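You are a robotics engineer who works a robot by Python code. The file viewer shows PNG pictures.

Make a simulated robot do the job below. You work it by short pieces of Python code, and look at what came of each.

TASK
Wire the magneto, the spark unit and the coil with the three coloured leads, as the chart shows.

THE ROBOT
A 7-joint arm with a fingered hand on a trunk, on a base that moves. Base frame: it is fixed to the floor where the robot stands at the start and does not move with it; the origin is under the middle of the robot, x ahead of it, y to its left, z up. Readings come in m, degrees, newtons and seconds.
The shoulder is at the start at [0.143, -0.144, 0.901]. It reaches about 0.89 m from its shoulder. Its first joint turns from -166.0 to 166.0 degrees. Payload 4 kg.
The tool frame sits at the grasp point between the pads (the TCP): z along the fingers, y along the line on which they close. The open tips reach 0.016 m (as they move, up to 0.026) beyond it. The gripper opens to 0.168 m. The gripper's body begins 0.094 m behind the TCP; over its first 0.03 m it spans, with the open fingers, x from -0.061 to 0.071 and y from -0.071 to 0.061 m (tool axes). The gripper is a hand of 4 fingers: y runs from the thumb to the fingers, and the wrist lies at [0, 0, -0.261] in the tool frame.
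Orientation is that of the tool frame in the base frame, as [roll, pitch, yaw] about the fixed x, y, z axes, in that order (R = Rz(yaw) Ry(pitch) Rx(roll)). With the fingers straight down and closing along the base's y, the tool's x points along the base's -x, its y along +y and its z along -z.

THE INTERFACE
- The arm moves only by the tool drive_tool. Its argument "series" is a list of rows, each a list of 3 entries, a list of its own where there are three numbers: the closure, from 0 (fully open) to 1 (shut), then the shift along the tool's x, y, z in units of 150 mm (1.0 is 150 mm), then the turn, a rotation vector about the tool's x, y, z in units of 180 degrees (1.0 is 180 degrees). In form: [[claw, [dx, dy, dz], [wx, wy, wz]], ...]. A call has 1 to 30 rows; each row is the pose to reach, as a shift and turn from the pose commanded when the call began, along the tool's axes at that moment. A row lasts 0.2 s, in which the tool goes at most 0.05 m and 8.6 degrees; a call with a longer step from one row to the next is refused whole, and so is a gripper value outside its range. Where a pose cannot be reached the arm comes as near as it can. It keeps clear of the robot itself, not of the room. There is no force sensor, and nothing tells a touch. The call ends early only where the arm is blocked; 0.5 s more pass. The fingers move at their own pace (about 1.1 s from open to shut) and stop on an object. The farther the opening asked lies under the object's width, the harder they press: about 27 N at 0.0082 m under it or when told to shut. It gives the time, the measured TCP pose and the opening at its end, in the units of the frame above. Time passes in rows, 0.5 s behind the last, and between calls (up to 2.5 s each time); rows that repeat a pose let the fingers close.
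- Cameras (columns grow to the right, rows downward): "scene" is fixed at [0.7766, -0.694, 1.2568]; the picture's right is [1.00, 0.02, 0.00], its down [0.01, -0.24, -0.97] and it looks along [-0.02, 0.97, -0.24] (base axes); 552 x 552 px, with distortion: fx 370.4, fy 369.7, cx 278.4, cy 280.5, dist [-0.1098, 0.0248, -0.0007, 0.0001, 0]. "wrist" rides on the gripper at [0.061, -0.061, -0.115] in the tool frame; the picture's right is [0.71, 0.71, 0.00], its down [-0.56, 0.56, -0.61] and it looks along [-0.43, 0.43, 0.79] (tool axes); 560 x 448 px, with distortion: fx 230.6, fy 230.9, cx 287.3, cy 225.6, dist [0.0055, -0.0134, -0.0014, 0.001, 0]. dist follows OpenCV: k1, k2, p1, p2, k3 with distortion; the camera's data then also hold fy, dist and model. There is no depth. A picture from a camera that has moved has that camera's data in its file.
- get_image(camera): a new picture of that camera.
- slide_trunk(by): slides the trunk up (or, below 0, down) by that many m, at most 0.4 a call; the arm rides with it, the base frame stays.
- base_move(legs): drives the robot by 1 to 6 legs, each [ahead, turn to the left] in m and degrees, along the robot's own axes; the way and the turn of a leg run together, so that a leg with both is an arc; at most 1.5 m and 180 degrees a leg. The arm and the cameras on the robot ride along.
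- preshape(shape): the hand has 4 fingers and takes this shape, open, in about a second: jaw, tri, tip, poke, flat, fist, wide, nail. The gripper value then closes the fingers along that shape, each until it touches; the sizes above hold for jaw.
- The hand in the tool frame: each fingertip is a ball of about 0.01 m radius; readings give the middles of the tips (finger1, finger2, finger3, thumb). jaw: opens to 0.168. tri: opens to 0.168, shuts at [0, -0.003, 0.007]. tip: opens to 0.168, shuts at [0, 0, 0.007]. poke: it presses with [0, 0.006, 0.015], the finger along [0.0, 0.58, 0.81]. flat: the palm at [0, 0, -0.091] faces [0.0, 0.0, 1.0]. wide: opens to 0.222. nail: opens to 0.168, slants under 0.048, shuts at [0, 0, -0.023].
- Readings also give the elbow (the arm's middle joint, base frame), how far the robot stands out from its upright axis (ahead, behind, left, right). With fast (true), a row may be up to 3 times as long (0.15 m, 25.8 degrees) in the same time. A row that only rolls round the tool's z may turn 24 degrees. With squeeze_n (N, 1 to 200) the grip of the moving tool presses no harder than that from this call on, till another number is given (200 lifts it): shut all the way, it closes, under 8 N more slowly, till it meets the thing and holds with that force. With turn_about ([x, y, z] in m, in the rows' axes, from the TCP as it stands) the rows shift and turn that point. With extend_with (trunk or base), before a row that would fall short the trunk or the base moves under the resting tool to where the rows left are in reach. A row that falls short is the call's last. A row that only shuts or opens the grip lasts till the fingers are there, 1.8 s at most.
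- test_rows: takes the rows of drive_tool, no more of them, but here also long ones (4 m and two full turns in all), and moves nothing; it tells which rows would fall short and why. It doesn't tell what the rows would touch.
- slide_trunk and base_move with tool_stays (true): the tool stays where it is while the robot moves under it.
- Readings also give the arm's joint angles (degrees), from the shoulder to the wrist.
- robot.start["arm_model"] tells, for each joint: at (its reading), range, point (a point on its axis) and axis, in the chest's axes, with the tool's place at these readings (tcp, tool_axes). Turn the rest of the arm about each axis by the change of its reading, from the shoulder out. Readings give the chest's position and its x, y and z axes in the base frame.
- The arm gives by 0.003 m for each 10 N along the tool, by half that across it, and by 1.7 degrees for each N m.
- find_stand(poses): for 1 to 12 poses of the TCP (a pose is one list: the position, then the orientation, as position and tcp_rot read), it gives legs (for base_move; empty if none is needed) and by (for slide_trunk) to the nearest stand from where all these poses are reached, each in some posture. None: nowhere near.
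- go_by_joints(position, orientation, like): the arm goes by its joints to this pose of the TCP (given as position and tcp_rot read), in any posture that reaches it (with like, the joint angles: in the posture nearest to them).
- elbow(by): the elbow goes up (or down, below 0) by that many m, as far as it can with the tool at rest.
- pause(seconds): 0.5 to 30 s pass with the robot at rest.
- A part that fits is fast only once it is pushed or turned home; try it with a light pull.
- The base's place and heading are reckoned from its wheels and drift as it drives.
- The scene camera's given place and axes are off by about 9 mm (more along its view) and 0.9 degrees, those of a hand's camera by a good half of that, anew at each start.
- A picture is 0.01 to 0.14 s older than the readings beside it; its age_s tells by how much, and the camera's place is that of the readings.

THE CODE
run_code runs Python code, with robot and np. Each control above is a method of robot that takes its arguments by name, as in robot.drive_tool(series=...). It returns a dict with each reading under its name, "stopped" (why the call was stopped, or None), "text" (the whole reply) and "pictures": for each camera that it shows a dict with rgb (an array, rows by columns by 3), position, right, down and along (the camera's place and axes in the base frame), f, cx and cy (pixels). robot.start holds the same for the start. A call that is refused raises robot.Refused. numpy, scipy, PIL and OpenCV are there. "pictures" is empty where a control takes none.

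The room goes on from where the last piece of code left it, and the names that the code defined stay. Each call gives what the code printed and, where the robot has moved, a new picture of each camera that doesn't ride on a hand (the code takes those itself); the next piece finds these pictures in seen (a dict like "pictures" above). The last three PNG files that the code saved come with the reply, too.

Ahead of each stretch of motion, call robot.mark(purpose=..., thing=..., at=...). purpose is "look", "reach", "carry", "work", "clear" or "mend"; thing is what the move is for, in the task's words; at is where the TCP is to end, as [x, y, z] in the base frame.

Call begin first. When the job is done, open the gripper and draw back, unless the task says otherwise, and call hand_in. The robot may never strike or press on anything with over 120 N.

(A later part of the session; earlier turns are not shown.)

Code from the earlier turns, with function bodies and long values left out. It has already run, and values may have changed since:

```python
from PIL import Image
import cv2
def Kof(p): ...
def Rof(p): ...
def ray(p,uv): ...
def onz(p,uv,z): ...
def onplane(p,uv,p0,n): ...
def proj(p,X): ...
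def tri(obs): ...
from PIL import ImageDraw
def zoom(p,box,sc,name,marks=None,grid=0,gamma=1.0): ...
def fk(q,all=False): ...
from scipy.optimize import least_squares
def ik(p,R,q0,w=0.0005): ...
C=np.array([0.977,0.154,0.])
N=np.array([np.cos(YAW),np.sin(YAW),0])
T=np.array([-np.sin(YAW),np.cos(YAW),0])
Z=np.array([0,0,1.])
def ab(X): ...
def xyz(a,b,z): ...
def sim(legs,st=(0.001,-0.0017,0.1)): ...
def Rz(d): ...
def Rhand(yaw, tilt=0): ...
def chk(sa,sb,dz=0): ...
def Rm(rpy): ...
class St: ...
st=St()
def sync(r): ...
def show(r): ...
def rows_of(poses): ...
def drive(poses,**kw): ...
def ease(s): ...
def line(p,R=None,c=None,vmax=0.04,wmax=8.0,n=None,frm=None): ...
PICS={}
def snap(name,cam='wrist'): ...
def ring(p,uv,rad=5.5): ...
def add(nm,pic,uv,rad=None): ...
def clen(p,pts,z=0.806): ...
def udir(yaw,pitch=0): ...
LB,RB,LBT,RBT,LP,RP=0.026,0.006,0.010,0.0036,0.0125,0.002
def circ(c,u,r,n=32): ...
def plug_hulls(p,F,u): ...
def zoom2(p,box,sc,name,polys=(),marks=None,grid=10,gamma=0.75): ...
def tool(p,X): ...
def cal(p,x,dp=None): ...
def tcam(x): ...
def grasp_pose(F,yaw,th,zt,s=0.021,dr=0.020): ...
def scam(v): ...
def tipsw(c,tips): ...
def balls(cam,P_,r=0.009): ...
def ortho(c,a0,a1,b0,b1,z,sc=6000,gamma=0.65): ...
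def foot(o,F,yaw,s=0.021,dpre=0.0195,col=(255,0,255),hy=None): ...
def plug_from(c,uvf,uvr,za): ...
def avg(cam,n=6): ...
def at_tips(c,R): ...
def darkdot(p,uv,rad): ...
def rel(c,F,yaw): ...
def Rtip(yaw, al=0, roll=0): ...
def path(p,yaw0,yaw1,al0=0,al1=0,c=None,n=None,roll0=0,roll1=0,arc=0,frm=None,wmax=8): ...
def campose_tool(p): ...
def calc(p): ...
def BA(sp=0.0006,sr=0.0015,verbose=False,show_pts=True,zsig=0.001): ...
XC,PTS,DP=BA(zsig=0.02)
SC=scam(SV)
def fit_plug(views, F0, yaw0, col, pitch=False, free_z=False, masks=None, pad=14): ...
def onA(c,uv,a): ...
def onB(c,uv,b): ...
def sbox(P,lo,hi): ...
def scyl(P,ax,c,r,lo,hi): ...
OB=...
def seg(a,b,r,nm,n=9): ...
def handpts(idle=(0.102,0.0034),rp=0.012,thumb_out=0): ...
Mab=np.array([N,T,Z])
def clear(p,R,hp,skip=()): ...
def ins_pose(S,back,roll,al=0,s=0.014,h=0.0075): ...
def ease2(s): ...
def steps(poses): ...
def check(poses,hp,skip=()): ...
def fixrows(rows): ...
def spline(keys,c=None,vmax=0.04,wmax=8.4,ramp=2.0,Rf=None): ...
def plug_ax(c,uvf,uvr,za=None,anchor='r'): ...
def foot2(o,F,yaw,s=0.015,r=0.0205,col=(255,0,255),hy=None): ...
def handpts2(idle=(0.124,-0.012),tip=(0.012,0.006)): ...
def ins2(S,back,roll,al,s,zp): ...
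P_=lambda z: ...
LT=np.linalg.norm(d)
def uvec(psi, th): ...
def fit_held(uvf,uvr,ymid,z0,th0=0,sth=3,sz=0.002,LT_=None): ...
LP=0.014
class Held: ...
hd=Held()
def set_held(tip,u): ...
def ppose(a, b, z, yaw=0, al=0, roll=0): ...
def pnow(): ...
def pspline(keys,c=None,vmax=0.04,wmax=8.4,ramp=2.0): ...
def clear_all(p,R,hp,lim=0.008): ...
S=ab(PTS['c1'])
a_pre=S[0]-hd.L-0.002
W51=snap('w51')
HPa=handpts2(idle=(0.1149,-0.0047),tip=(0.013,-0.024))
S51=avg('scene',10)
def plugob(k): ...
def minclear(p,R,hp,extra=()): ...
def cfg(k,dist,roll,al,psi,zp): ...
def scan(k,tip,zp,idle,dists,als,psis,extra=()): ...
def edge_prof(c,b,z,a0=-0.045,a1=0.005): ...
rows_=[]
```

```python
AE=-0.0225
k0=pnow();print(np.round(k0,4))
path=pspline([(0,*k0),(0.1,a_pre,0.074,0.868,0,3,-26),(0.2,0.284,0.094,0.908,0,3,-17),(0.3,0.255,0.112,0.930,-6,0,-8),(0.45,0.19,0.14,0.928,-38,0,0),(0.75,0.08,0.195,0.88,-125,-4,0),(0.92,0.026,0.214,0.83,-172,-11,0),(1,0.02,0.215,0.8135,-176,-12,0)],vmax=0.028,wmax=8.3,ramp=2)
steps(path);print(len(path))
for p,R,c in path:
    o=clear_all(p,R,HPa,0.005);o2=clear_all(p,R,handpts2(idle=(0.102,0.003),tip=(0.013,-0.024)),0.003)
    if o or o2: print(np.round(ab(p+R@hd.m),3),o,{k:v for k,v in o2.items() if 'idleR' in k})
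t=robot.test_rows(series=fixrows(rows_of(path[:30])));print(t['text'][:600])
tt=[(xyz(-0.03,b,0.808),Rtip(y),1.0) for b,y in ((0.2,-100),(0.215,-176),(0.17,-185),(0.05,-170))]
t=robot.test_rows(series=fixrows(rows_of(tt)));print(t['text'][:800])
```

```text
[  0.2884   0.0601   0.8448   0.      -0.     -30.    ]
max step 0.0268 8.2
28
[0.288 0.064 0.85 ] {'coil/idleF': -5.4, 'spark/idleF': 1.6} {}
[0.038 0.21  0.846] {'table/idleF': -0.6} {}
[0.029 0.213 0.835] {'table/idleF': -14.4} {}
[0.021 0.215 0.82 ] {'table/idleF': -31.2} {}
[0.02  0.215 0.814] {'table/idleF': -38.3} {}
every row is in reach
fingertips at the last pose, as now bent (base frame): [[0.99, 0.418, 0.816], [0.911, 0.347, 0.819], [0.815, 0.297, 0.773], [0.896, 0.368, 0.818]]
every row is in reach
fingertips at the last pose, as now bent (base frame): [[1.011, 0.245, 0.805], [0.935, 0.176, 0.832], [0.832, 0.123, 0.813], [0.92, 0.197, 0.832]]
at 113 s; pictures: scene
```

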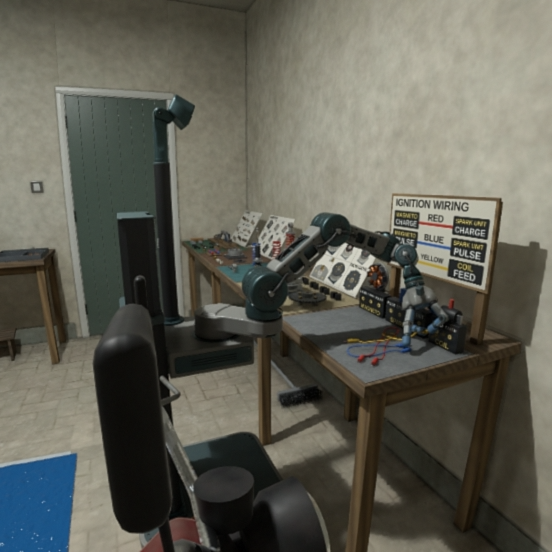

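```python
OB['table']=lambda P:sbox(P,(AE,-0.043,0.7),(0.6,2,0.801))
path=pspline([(0,*k0),(0.1,a_pre,0.074,0.868,0,3,-26),(0.2,0.284,0.094,0.908,0,3,-17),(0.3,0.255,0.112,0.930,-6,0,-8),(0.45,0.19,0.14,0.928,-38,0,0),(0.75,0.08,0.195,0.88,-125,-4,0),(0.92,0.020,0.214,0.83,-172,-11,0),(1,0.014,0.215,0.8112,-176,-12,0)],vmax=0.028,wmax=8.3,ramp=3)
steps(path);print(len(path));check(path[1:],handpts2(idle=(0.102,0.003),tip=(0.013,-0.024)),skip=('coil','spark','brk'))
robot.mark(purpose='mend',thing='yellow lead, first plug, to the front edge for a deeper grip',at=path[-1][0].tolist())
r=drive(path)
W52=snap('w52');zoom(W52,(0,0,560,448),2,'a.png',gamma=0.7)
```

```text
max step 0.0266 8.2
29
clearance (np.float64(0.0014), 'table', 'idleR', 27)
t 120.5 stopped None pos [0.9027 0.3582 0.7928] ab [0.0167 0.2167 0.7928] rot [178.7, -13.3, 34.9] w 0.0086
  q [-8.6, 85.1, -6.9, 147.7, -16.5, 36.0, 13.3] tips [[0.1018, -0.0005, 0.0028], [-0.0005, 0.0124, -0.0236], [-0.1123, 0.0004, -0.002], [-0.0001, -0.0124, -0.0243]]
  err mm [-1.8  0.   0.2] deg [ 0.03  0.22 -0.05]
at 121 s; pictures: scene, a.png
```

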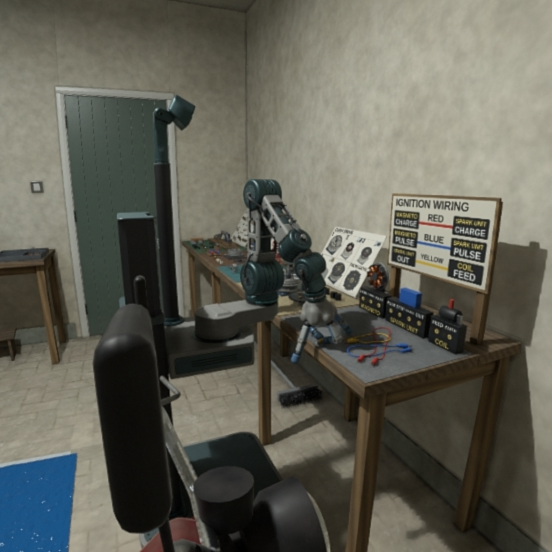

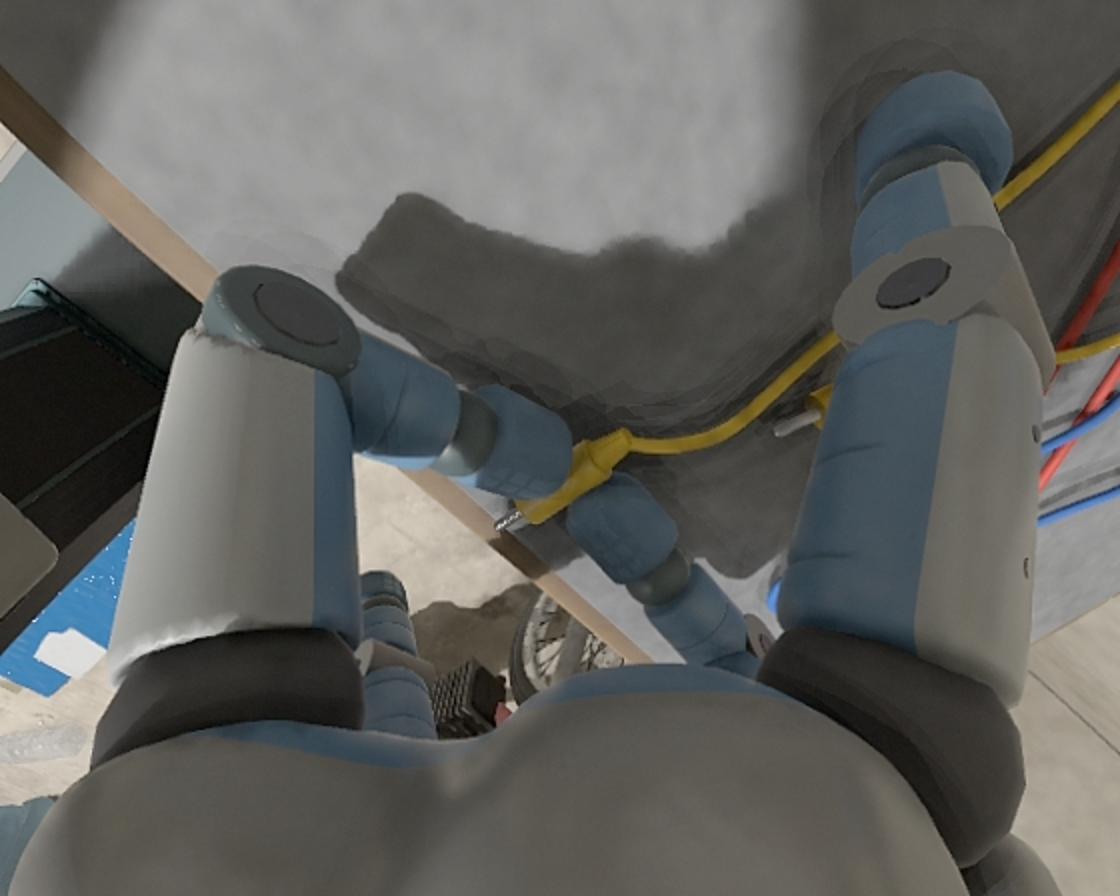

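```python
poses=[(st.p.copy(),st.R,0.87)]
poses+=line(xyz(0.010,0.215,0.842),Rtip(-178),0.87,n=4,frm=poses[-1])
steps(poses)
robot.mark(purpose='mend',thing='yellow lead, first plug, change of grip',at=poses[-1][0].tolist())
r=drive(poses,squeeze_n=12)
r=robot.preshape(shape='tip');show(r);st.c=0.0
W53=snap('w53');W53['rgb']=avg('wrist',4)['rgb'];c53=calc(W53)
ortho(c53,-0.04,0.06,0.17,0.26,0.807,sc=10000)[0].save('a.png')
zoom(W53,(0,0,560,448),2,'b.png',gamma=0.7)
```

```text
max step 0.0165 5.3
t 122.6 stopped None pos [0.8946 0.3557 0.8413] ab [0.0083 0.2177 0.8413] rot [-179.7, 0.0, 26.2] w 0.0221
  q [-22.3, 83.1, -4.3, 130.5, -0.3, 53.9, 27.5] tips [[0.1246, -0.0005, -0.0133], [0.0003, 0.0208, -0.024], [-0.1231, -0.0009, -0.013], [-0.0001, -0.0199, -0.023]]
  err mm [-2.7  1.8 -0.7] deg [ 0.27  0.13 -0.2 ]
t 123.5 stopped None pos [0.8942 0.355  0.8426] ab [0.0076 0.2173 0.8426] rot [-179.8, 0.0, 26.3] w 0.1636
  q [-22.2, 82.9, -4.4, 130.5, -0.2, 54.0, 27.4] tips [[0.1246, -0.0005, -0.0133], [-0.0003, 0.0882, 0.0085], [-0.1231, -0.0009, -0.013], [0.0, -0.0894, 0.0071]]
at 124 s; pictures: scene, a.png, b.png
```

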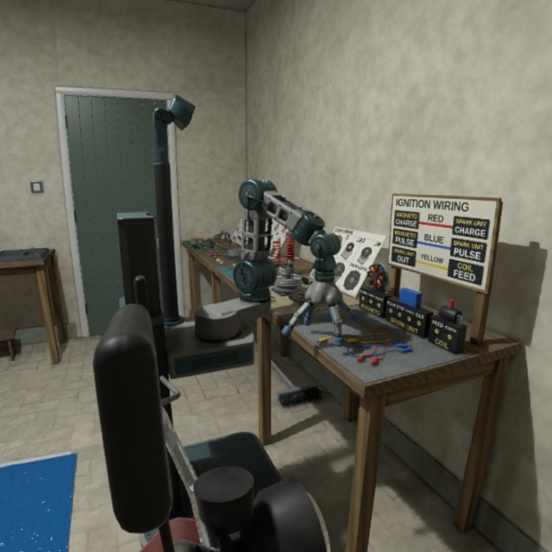

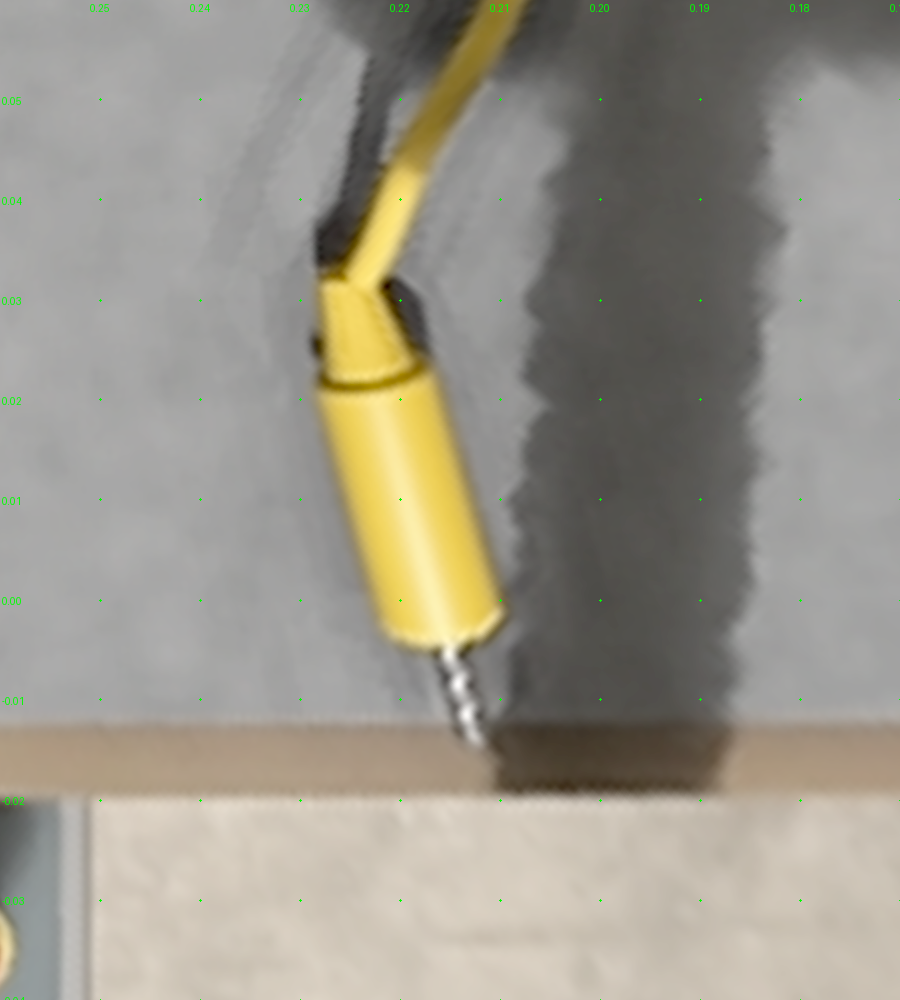

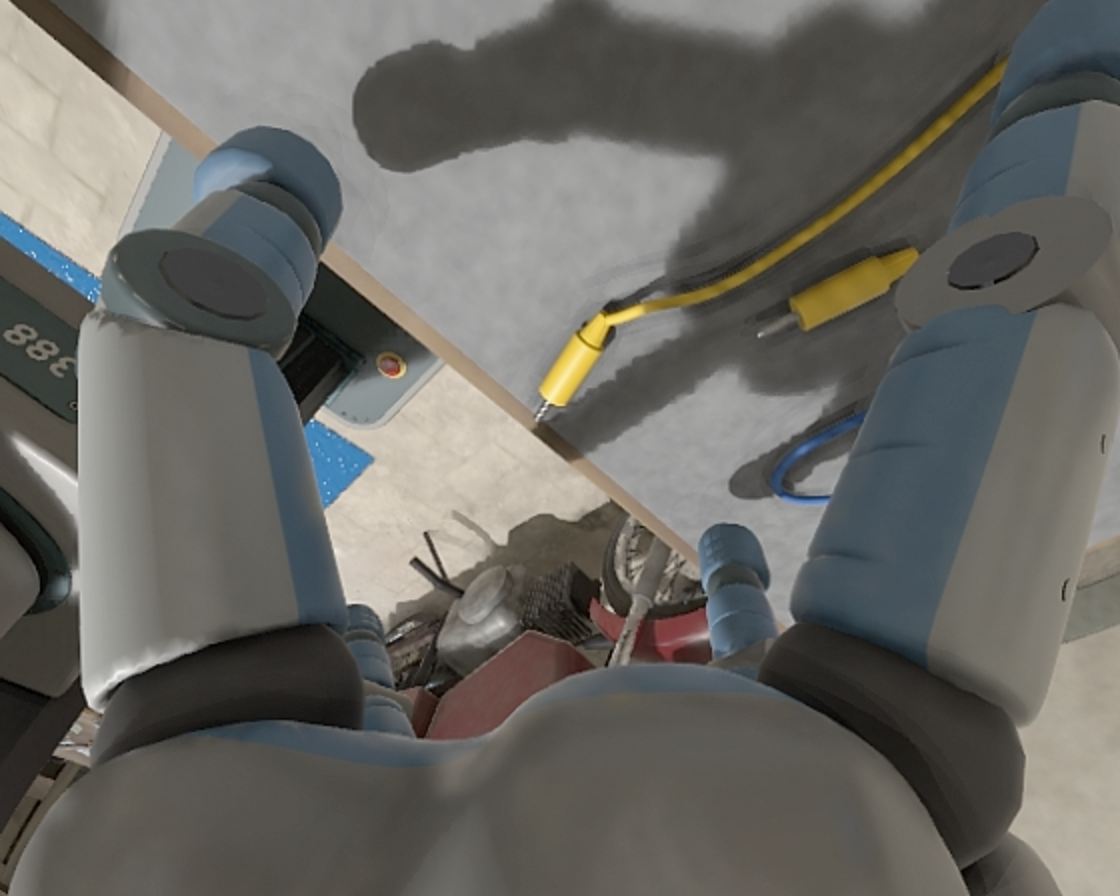

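```python
Fy1=xyz(-0.0015,0.2162,0.807);yy1=-165
off=st.p-W53['tcp'];print('cmd-actual',off)
pg=Fy1-0.011*udir(yy1)+np.array([0.002,-0.001,0]);A=ab(pg);print(A)
robot.mark(purpose='reach',thing='yellow lead, first plug',at=[float(pg[0]),float(pg[1]),0.8195])
poses=line(xyz(A[0],A[1],0.838),Rtip(-168),0.885,n=6);poses=[(p,R,0.885) for p,R,c in poses]
poses+=line(xyz(A[0],A[1],0.8195),n=3,frm=poses[-1])
r=drive(poses,squeeze_n=12)
W54=snap('w54');zoom(W54,(215,160,375,320),5,'a.png',gamma=0.7)
```

```text
cmd-actual [ 0.0027 -0.0018  0.0007]
[0.0105 0.2173 0.807 ]
t 125.8 stopped None pos [0.8967 0.3574 0.8209] ab [0.0109 0.2184 0.8209] rot [179.9, -0.2, 36.2] w 0.022
  q [-21.9, 82.0, -1.9, 133.0, -0.1, 48.9, 18.2] tips [[0.1246, -0.0005, -0.0133], [-0.0005, 0.0231, 0.007], [-0.1231, -0.0009, -0.013], [0.0001, -0.0201, 0.0066]]
  err mm [-0.1  1.1  1.4] deg [ 0.04 -0.22 -0.2 ]
at 126 s; pictures: scene, a.png
```

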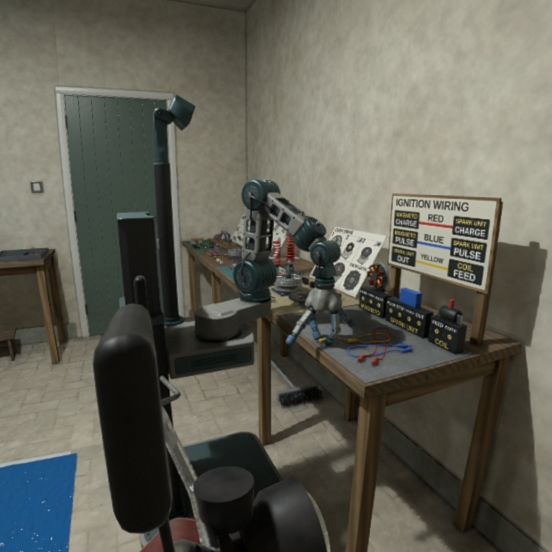

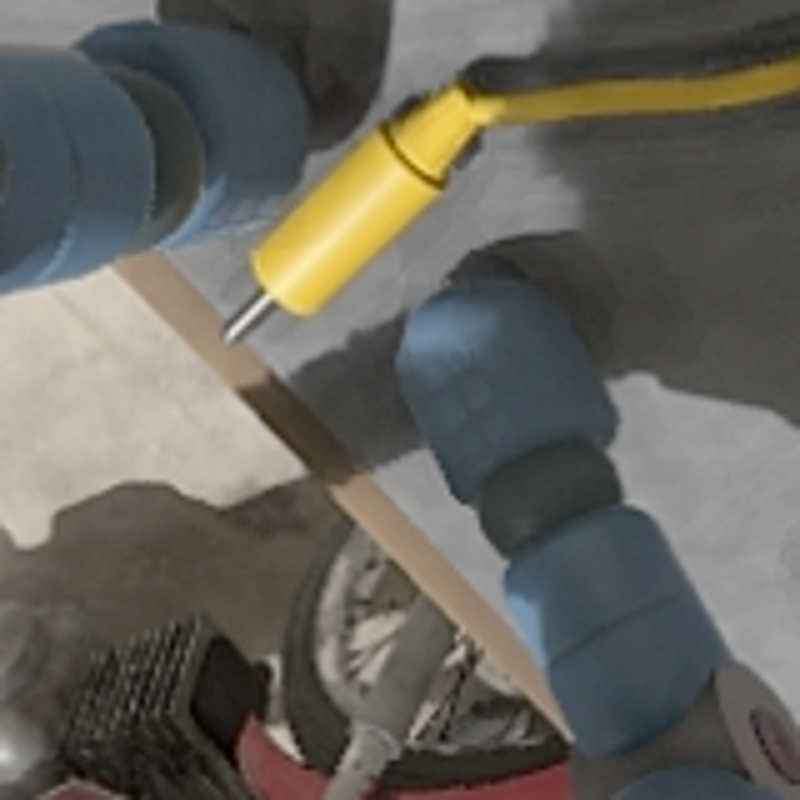

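```python
c54=calc(W54);ZA=0.807
f=onz(c54,(259.7,227.9),ZA);r_=onz(c54,(215+478/5-.5,160+102/5-.5),ZA);ft=(f-c54['t'])@c54['Rtc'];rt=(r_-c54['t'])@c54['Rtc'];print(ft,rt,np.linalg.norm(f-r_))
A=ab(st.p);da=A[0]-ab(W54['tcp'])[0]
p0=st.p.copy();p0[2]=0.8190
poses=[(p0,st.R,1.0),(p0,st.R,1.0),(xyz(A[0],A[1],0.8215),st.R,1.0)]
poses+=line(xyz(AE-0.007+0.001,A[1]+0.022,0.8212),Rtip(-178),n=5,frm=poses[-1])
robot.mark(purpose='carry',thing='yellow lead, first plug, out over the front edge',at=poses[-1][0].tolist())
r=drive(poses,squeeze_n=5)
W55=snap('w55');c55=calc(W55);zoom(W55,(215,160,375,320),5,'a.png',gamma=0.7,grid=10)
ortho(c55,-0.06,0.02,0.20,0.28,0.799,sc=10000)[0].save('b.png')
```

```text
[-0.0258  0.0011  0.0141] [ 0.0236 -0.0016  0.0142] 0.04940117843079492
t 128.8 stopped None pos [0.8498 0.3623 0.8211] ab [-0.0298  0.2422  0.8211] rot [-180.0, -0.3, 26.2] w 0.0043
  q [-23.2, 89.6, -9.7, 140.8, -0.4, 48.8, 22.2] tips [[0.1021, -0.0003, 0.0037], [-0.0004, 0.0151, 0.0076], [-0.1019, 0.0001, 0.0031], [-0.0006, -0.0102, 0.0075]]
  err mm [-2.4  2.1 -0.1] deg [ 0.13 -0.27 -0.2 ]
at 129 s; pictures: scene, a.png, b.png
```

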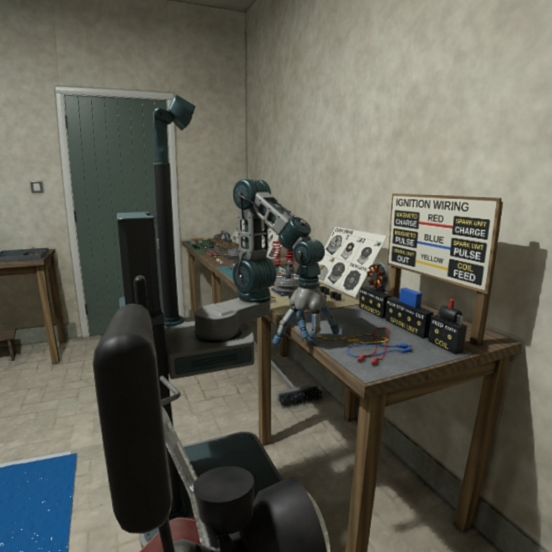

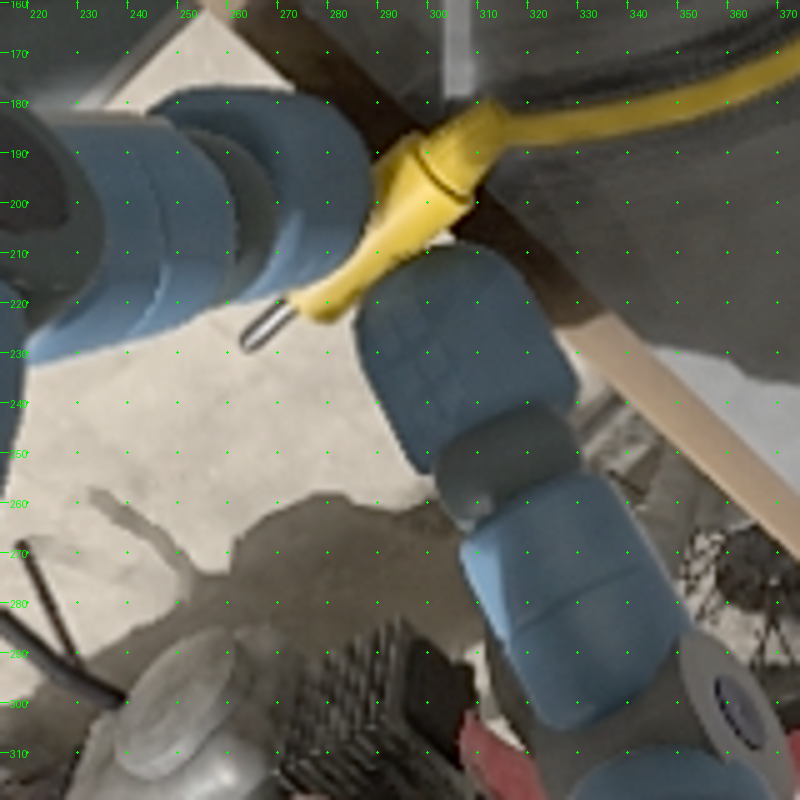

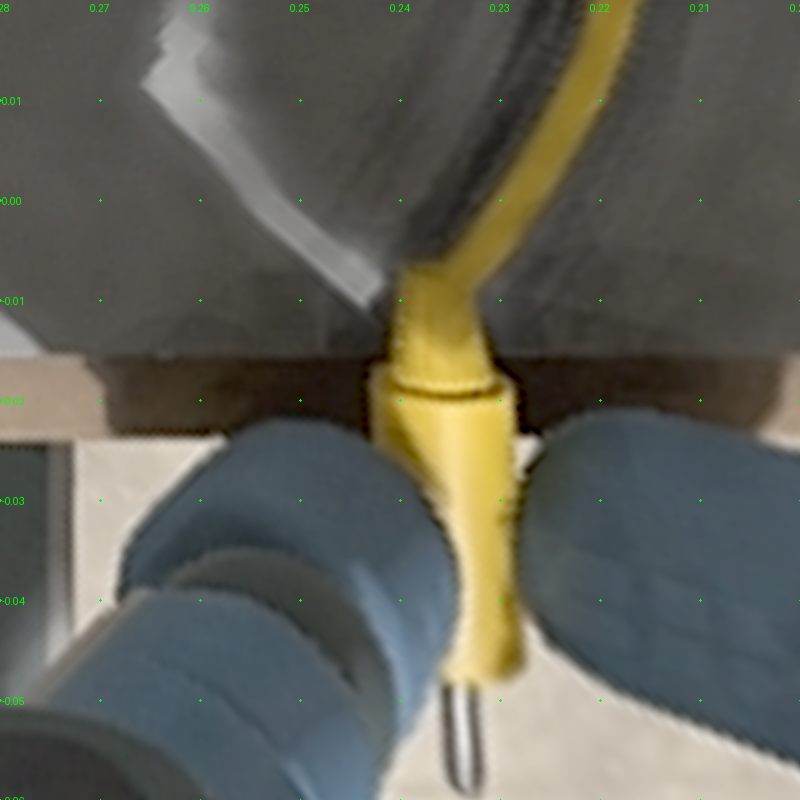

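```python
A=ab(st.p);pl=xyz(A[0]-0.001,A[1]-0.001,0.8122)
robot.mark(purpose='reach',thing='yellow lead, first plug, deeper grip',at=pl.tolist())
poses=[(st.p.copy(),st.R,0.9),((st.p+pl)/2,st.R,0.9),(pl,st.R,0.9),(pl,st.R,0.9),(pl,st.R,1.0),(pl,st.R,1.0)]
poses+=[(pl+Z*dz,st.R,1.0) for dz in (0.005,0.012,0.02)]
r=drive(poses,squeeze_n=10)
W56=snap('w56');W56['rgb']=avg('wrist',4)['rgb'];zoom(W56,(240,165,340,250),10,'a.png',gamma=0.8,grid=10)
```

```text
t 131.7 stopped None pos [0.8504 0.36   0.8317] ab [-0.0302  0.2399  0.8317] rot [-179.9, 0.2, 26.1] w 0.0037
  q [-23.0, 89.1, -10.8, 139.3, 0.2, 51.7, 21.9] tips [[0.1158, 0.0001, -0.0066], [0.0008, 0.0086, 0.0056], [-0.1166, -0.0006, -0.0064], [-0.0003, -0.0082, 0.0061]]
  err mm [-1.3  1.2 -0.5] deg [ 0.    0.22 -0.3 ]
at 132 s; pictures: scene, a.png
```

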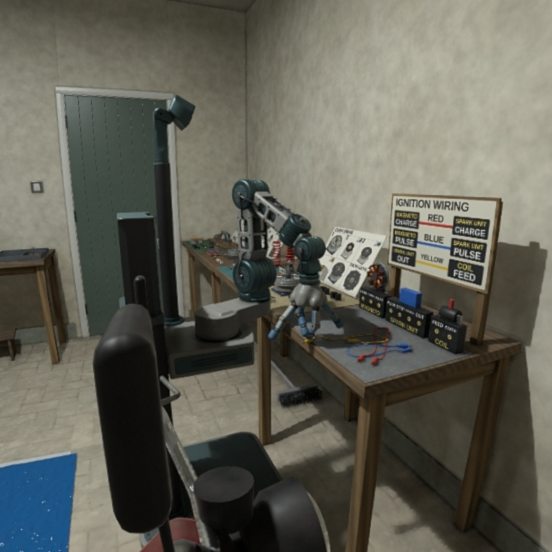

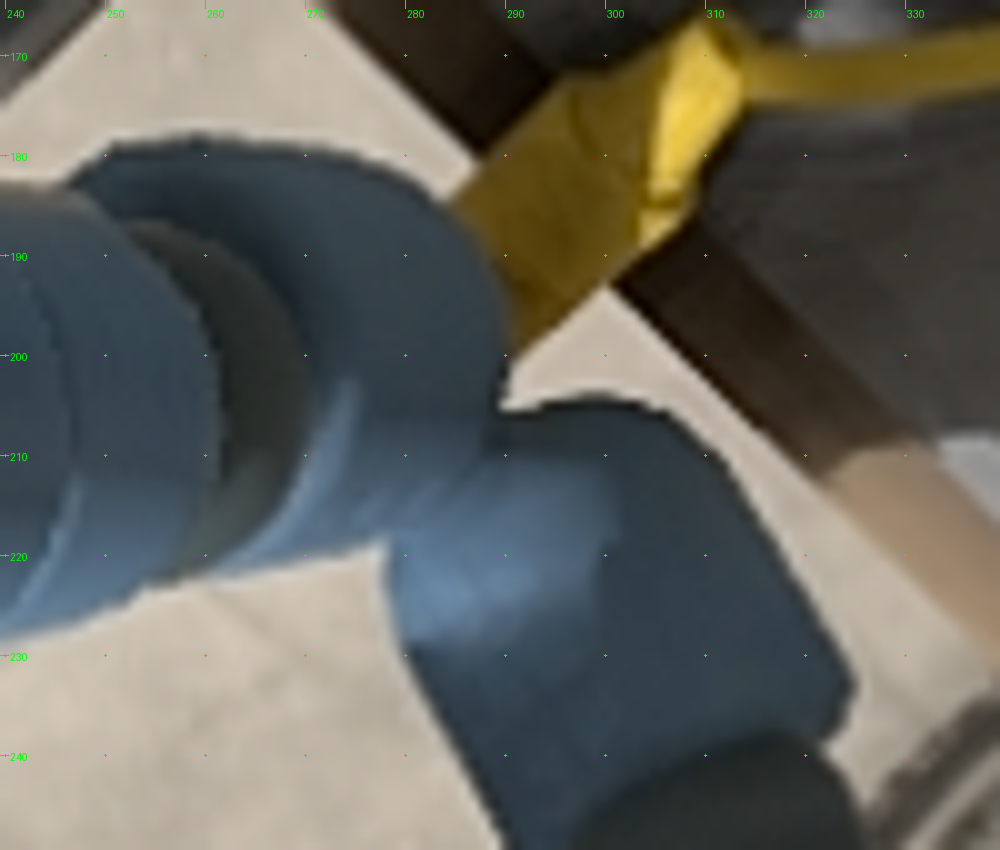

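```python
S56=avg('scene',12);zoom(S56,(285,315,345,365),18,'a.png',gamma=0.7,grid=10)
zoom(W56,(0,0,560,448),2,'b.png',gamma=0.7)
c56=calc(W56)
rb=onz(c56,(311.3,170),0.808);print('boot end',ab(rb))
for z in (0.805,0.808,0.811): print(z,ab(onz(c56,(311.3,170),z)),ab(onz(c56,(301.5,181),z-0.003)))
print(SC.keys())
```

```text
boot end [-0.0054  0.2425  0.808 ]
0.805 [-0.0061  0.2413  0.805 ] [-0.0167  0.2384  0.802 ]
0.808 [-0.0054  0.2425  0.808 ] [-0.0158  0.2397  0.805 ]
0.811 [-0.0047  0.2437  0.811 ] [-0.0148  0.241   0.808 ]
dict_keys(['position', 'right', 'down', 'along', 'f', 'cx', 'cy', 'fy', 'dist', 'model', 'age_s', 'rgb'])
at 132 s; pictures: a.png, b.png
```

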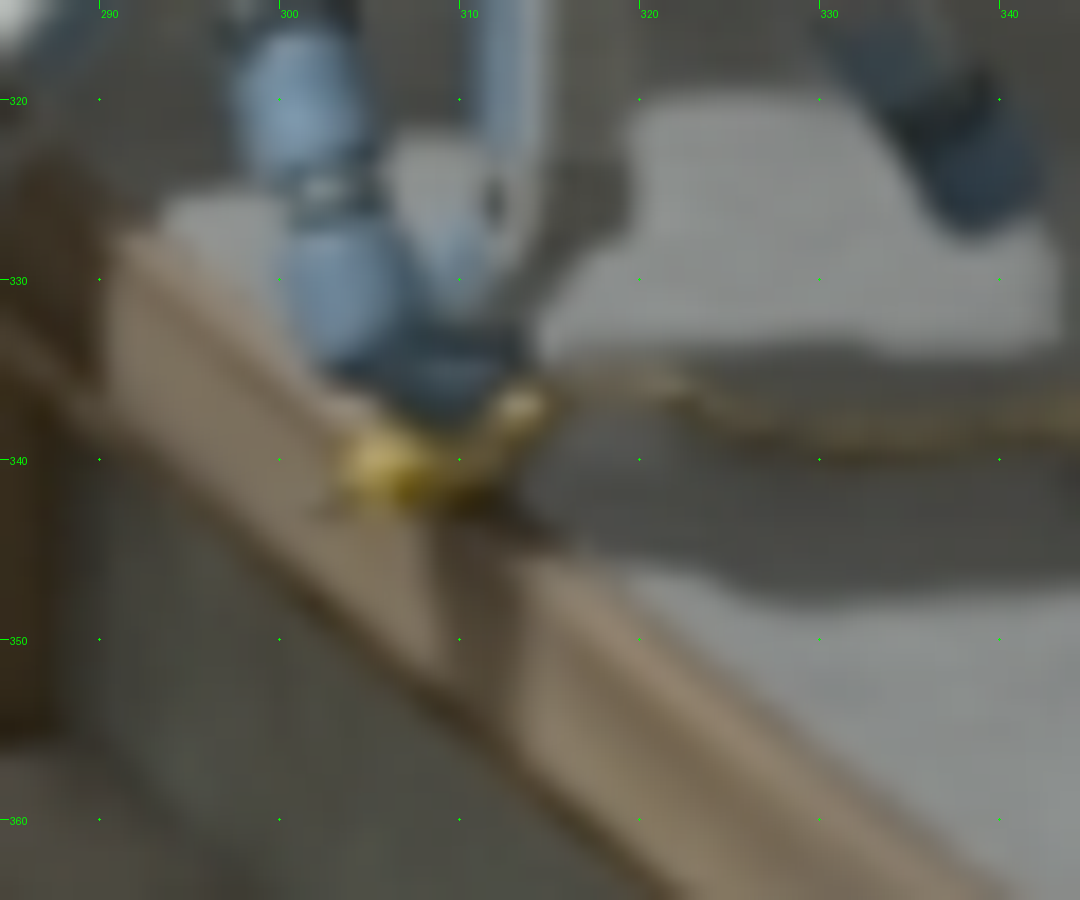

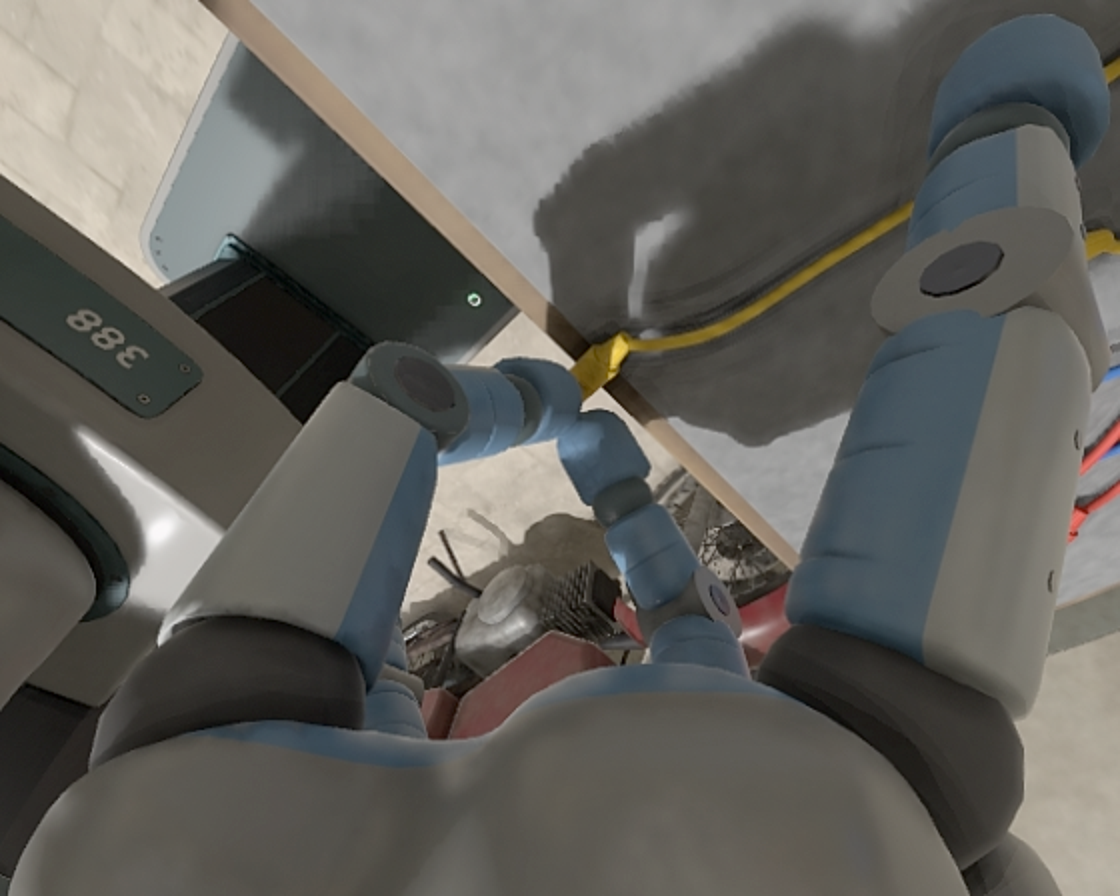

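```python
A=ab(st.p);pl=xyz(-0.033,0.2395,0.8225)
robot.mark(purpose='mend',thing='yellow lead, first plug, deeper grip',at=xyz(-0.033,0.2395,0.809).tolist())
poses=[(st.p.copy(),st.R,0.87)]+line(pl,c=0.87,n=2,frm=(st.p,st.R,0.87))
r=drive(poses)
W57=snap('w57');W57['rgb']=avg('wrist',4)['rgb'];c57=calc(W57);zoom(W57,(240,160,340,245),10,'a.png',gamma=0.8,grid=10)
S57=avg('scene',12);zoom(S57,(285,315,345,365),18,'b.png',gamma=0.7,grid=10)
```

```text
t 133.1 stopped None pos [0.846  0.3604 0.8224] ab [-0.034   0.2421  0.8224] rot [-179.8, 0.2, 26.1] w 0.022
  q [-22.8, 89.6, -10.1, 140.9, 0.2, 49.4, 21.3] tips [[0.1244, -0.0004, -0.0135], [0.0, 0.0208, 0.0074], [-0.1237, 0.0001, -0.0125], [0.0005, -0.0202, 0.0057]]
  err mm [-2.   1.9 -0.1] deg [ 0.09  0.27 -0.3 ]
at 133 s; pictures: scene, a.png, b.png
```

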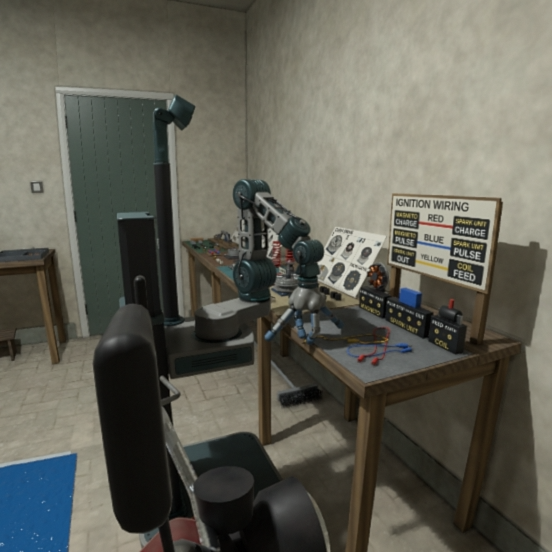

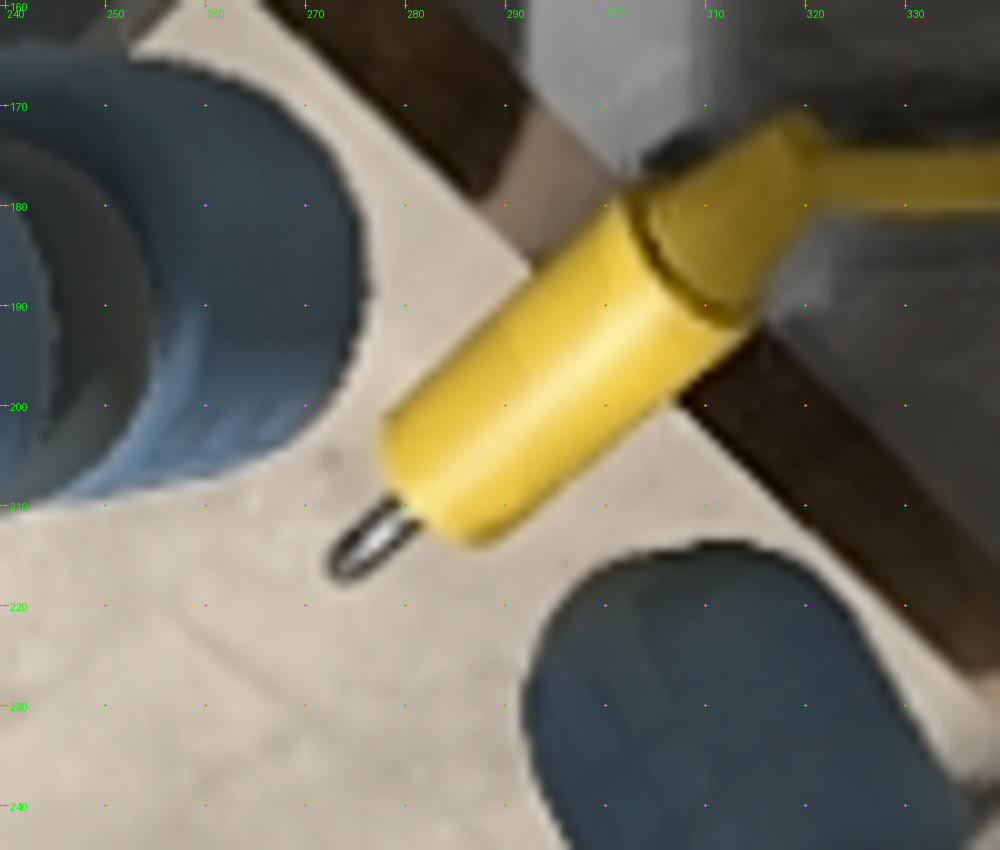

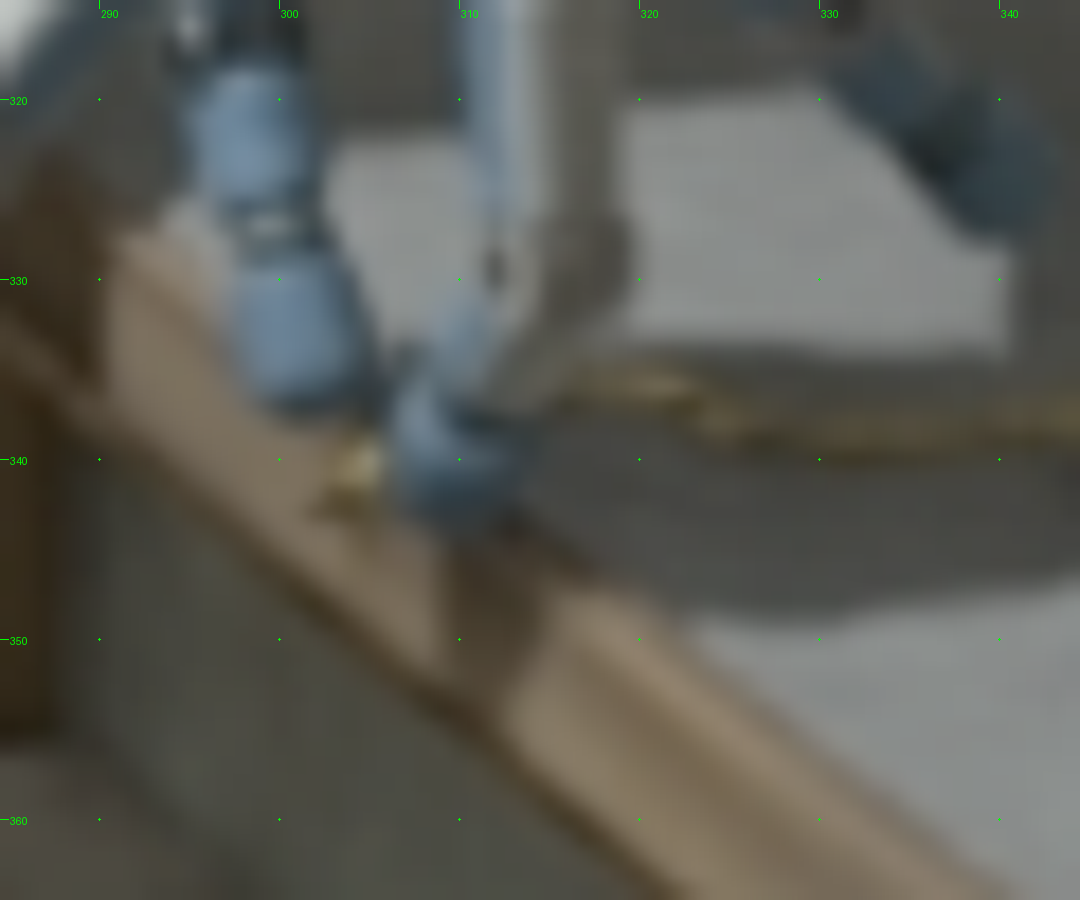

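```python
e1=ab(onz(c57,(266,160),0.799));e2=ab(onz(c57,(335,226),0.799));print(e1,e2)
def fit_edge(c,uvf,uvr,ae,ze=0.799):
    def U(v):
        y,t=np.radians(v[3:5]);return np.cos(t)*(np.cos(y)*N+np.sin(y)*T)+np.sin(t)*Z
    def f(v):
        u=U(v);tip=v[:3];n=np.cross(u,T);n/=np.linalg.norm(n);n*=np.sign(n[2])
        return np.r_[(proj(c,tip)[0]-uvf)/0.5,(proj(c,tip-LT*u)[0]-uvr)/0.7,((tip-xyz(ae,0.24,ze))@n-RB)/0.0005]
    s=least_squares(f,np.r_[xyz(-0.05,0.24,0.795),-178,-20],x_scale=[.001,.001,.001,1,1]);v=s.x;u=U(v)
    print('tip',ab(v[:3]),'yaw %.1f pitch %.1f'%tuple(v[3:]),np.round(s.fun,2));return v[:3],u
tp,u=fit_edge(c57,(273,217.3),(319,175),(e1[0]+e2[0])/2)
for s_ in (0,0.004,0.007,0.01,0.013,0.025): print(s_,ab(tp-(LP+s_)*u))
zoom2(W57,(240,160,340,245),10,'a.png',polys=plug_hulls(c57,tp-LP*u,u))
```

```text
[-0.0249  0.2686  0.799 ] [-0.0245  0.1985  0.799 ]
tip [-0.0523  0.2356  0.7992] yaw -170.5 pitch -12.0 [ 0.  0.  0. -0. -0.]
0 [-0.0388  0.2379  0.8021]
0.004 [-0.035   0.2385  0.8029]
0.007 [-0.0321  0.239   0.8035]
0.01 [-0.0292  0.2395  0.8042]
0.013 [-0.0263  0.24    0.8048]
0.025 [-0.0147  0.2419  0.8073]
at 133 s; pictures: a.png
```

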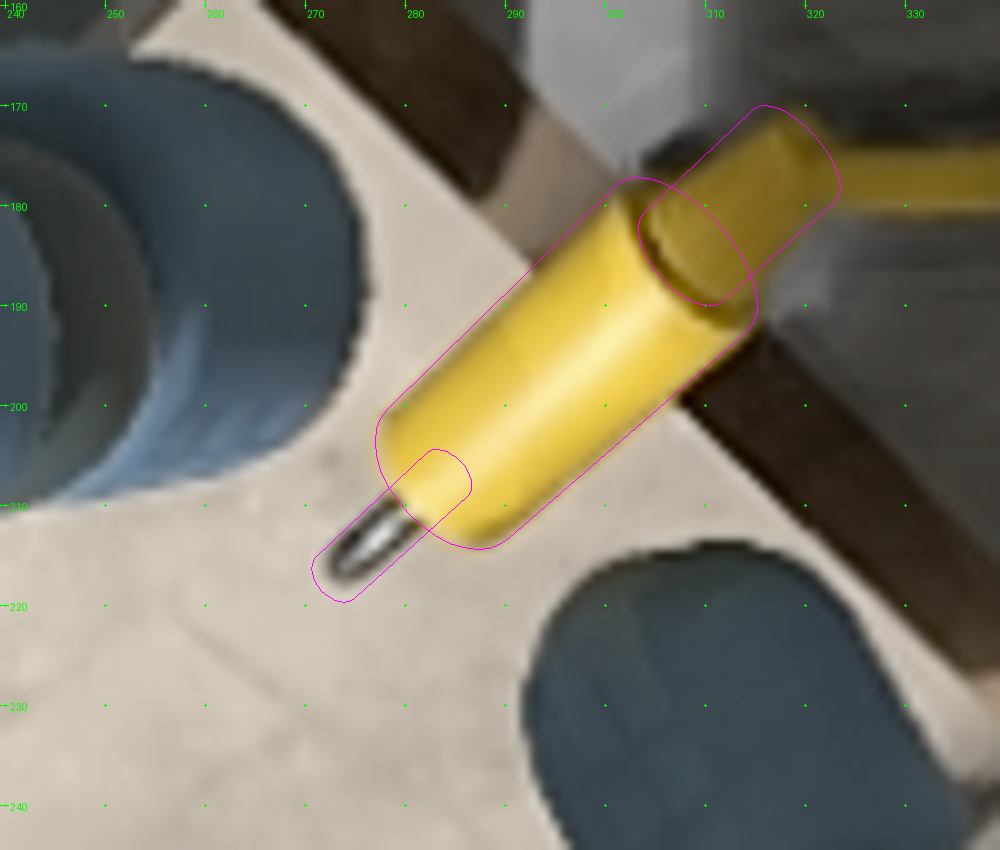

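```python
pl=xyz(-0.0322,0.2368,0.8102)
r=drive(line(pl,Rtip(-176),n=3))
W58=snap('w58');c58=calc(W58);zoom(W58,(240,165,340,250),10,'a.png',gamma=0.8,grid=10)
print((W58['tcp']+W58['tips']@W58['Rt'].T)[:,2])
```

```text
t 134.1 stopped None pos [0.8473 0.3572 0.8109] ab [-0.0342  0.2386  0.8109] rot [-179.9, 0.2, 27.9] w 0.0222
  q [-22.1, 89.1, -7.9, 141.7, 0.3, 46.4, 19.2] tips [[0.1244, -0.0004, -0.0135], [0.0004, 0.0195, 0.0056], [-0.1237, 0.0001, -0.0125], [0.0005, -0.0202, 0.0057]]
  err mm [-2.6  0.9  0.7] deg [-0.01  0.22 -0.5 ]
[0.824  0.8053 0.8238 0.8052]
at 134 s; pictures: scene, a.png
```

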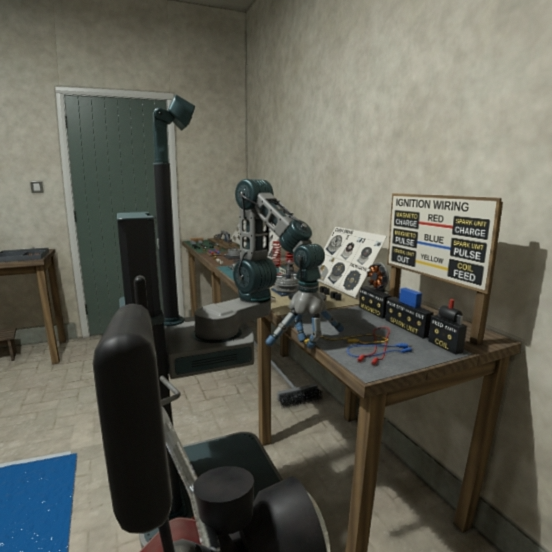

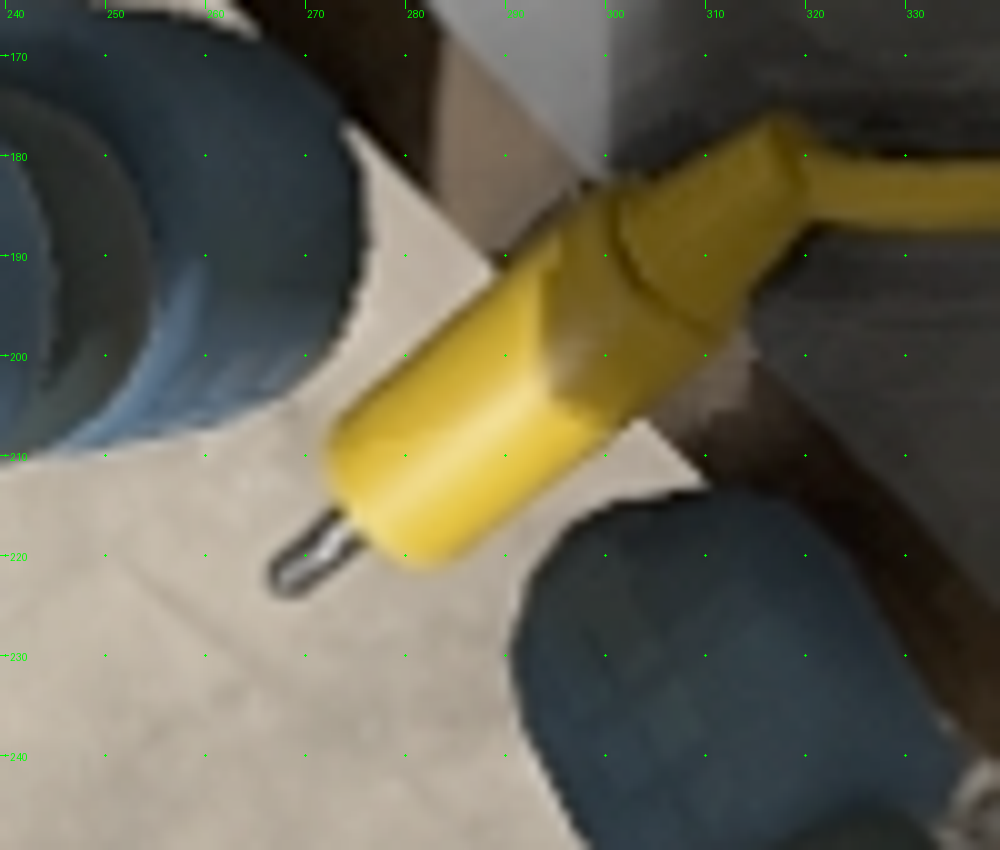

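```python
e1=ab(onz(c58,(274,176.3),0.799));e2=ab(onz(c58,(310.5,213),0.799));print(e1,e2)
tp,u=fit_edge(c58,(267,223.6),(318,181),(e1[0]+e2[0])/2)
for s_ in (-LP,0,0.004,0.007,0.01,0.025): X=tp-(LP+s_)*u;print(s_,ab(X),np.round((X-c58['t'])@c58['Rtc']*1000,1))
```

```text
[-0.0248  0.2585  0.799 ] [-0.0249  0.2239  0.799 ]
tip [-0.0521  0.2365  0.7993] yaw -170.9 pitch -11.9 [0. 0. 0. 0. 0.]
-0.014 [-0.0521  0.2365  0.7993] [-17.7   0.9  11.5]
0 [-0.0386  0.2387  0.8022] [-4.  -0.4  8.5]
0.004 [-0.0347  0.2393  0.803 ] [-0.2 -0.8  7.7]
0.007 [-0.0318  0.2398  0.8036] [ 2.8 -1.1  7. ]
0.01 [-0.0289  0.2403  0.8043] [ 5.7 -1.4  6.4]
0.025 [-0.0144  0.2426  0.8073] [20.3 -2.8  3.3]
at 134 s; pictures: none, as the robot has not moved
```

```python
A=ab(st.p);pl=xyz(A[0]+0.0018,A[1]+0.0007,A[2]-0.001)
robot.mark(purpose='carry',thing='yellow lead, first plug',at=(pl+0.025*Z).tolist())
poses=[(pl,st.R,st.c),(pl,st.R,1.0),(pl,st.R,1.0)]
poses+=[(pl+Z*dz-N*0.001,st.R,1.0) for dz in (0.006,0.014,0.025)]
r=drive(poses,squeeze_n=10)
W59=snap('w59');W59['rgb']=avg('wrist',4)['rgb'];zoom(W59,(240,165,340,250),10,'a.png',gamma=0.8,grid=10)
```

```text
t 136.2 stopped None pos [0.8482 0.3599 0.8353] ab [-0.0322  0.2407  0.8353] rot [-179.9, 0.2, 28.0] w 0.0105
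  q [-22.7, 89.1, -11.6, 139.4, 0.2, 52.4, 19.7] tips [[0.1063, 0.0001, 0.0008], [0.0004, 0.0136, 0.0062], [-0.1067, -0.0003, -0.0001], [0.0002, -0.013, 0.0063]]
  err mm [-2.1  2.6  1.1] deg [-0.01  0.22 -0.4 ]
at 136 s; pictures: scene, a.png
```

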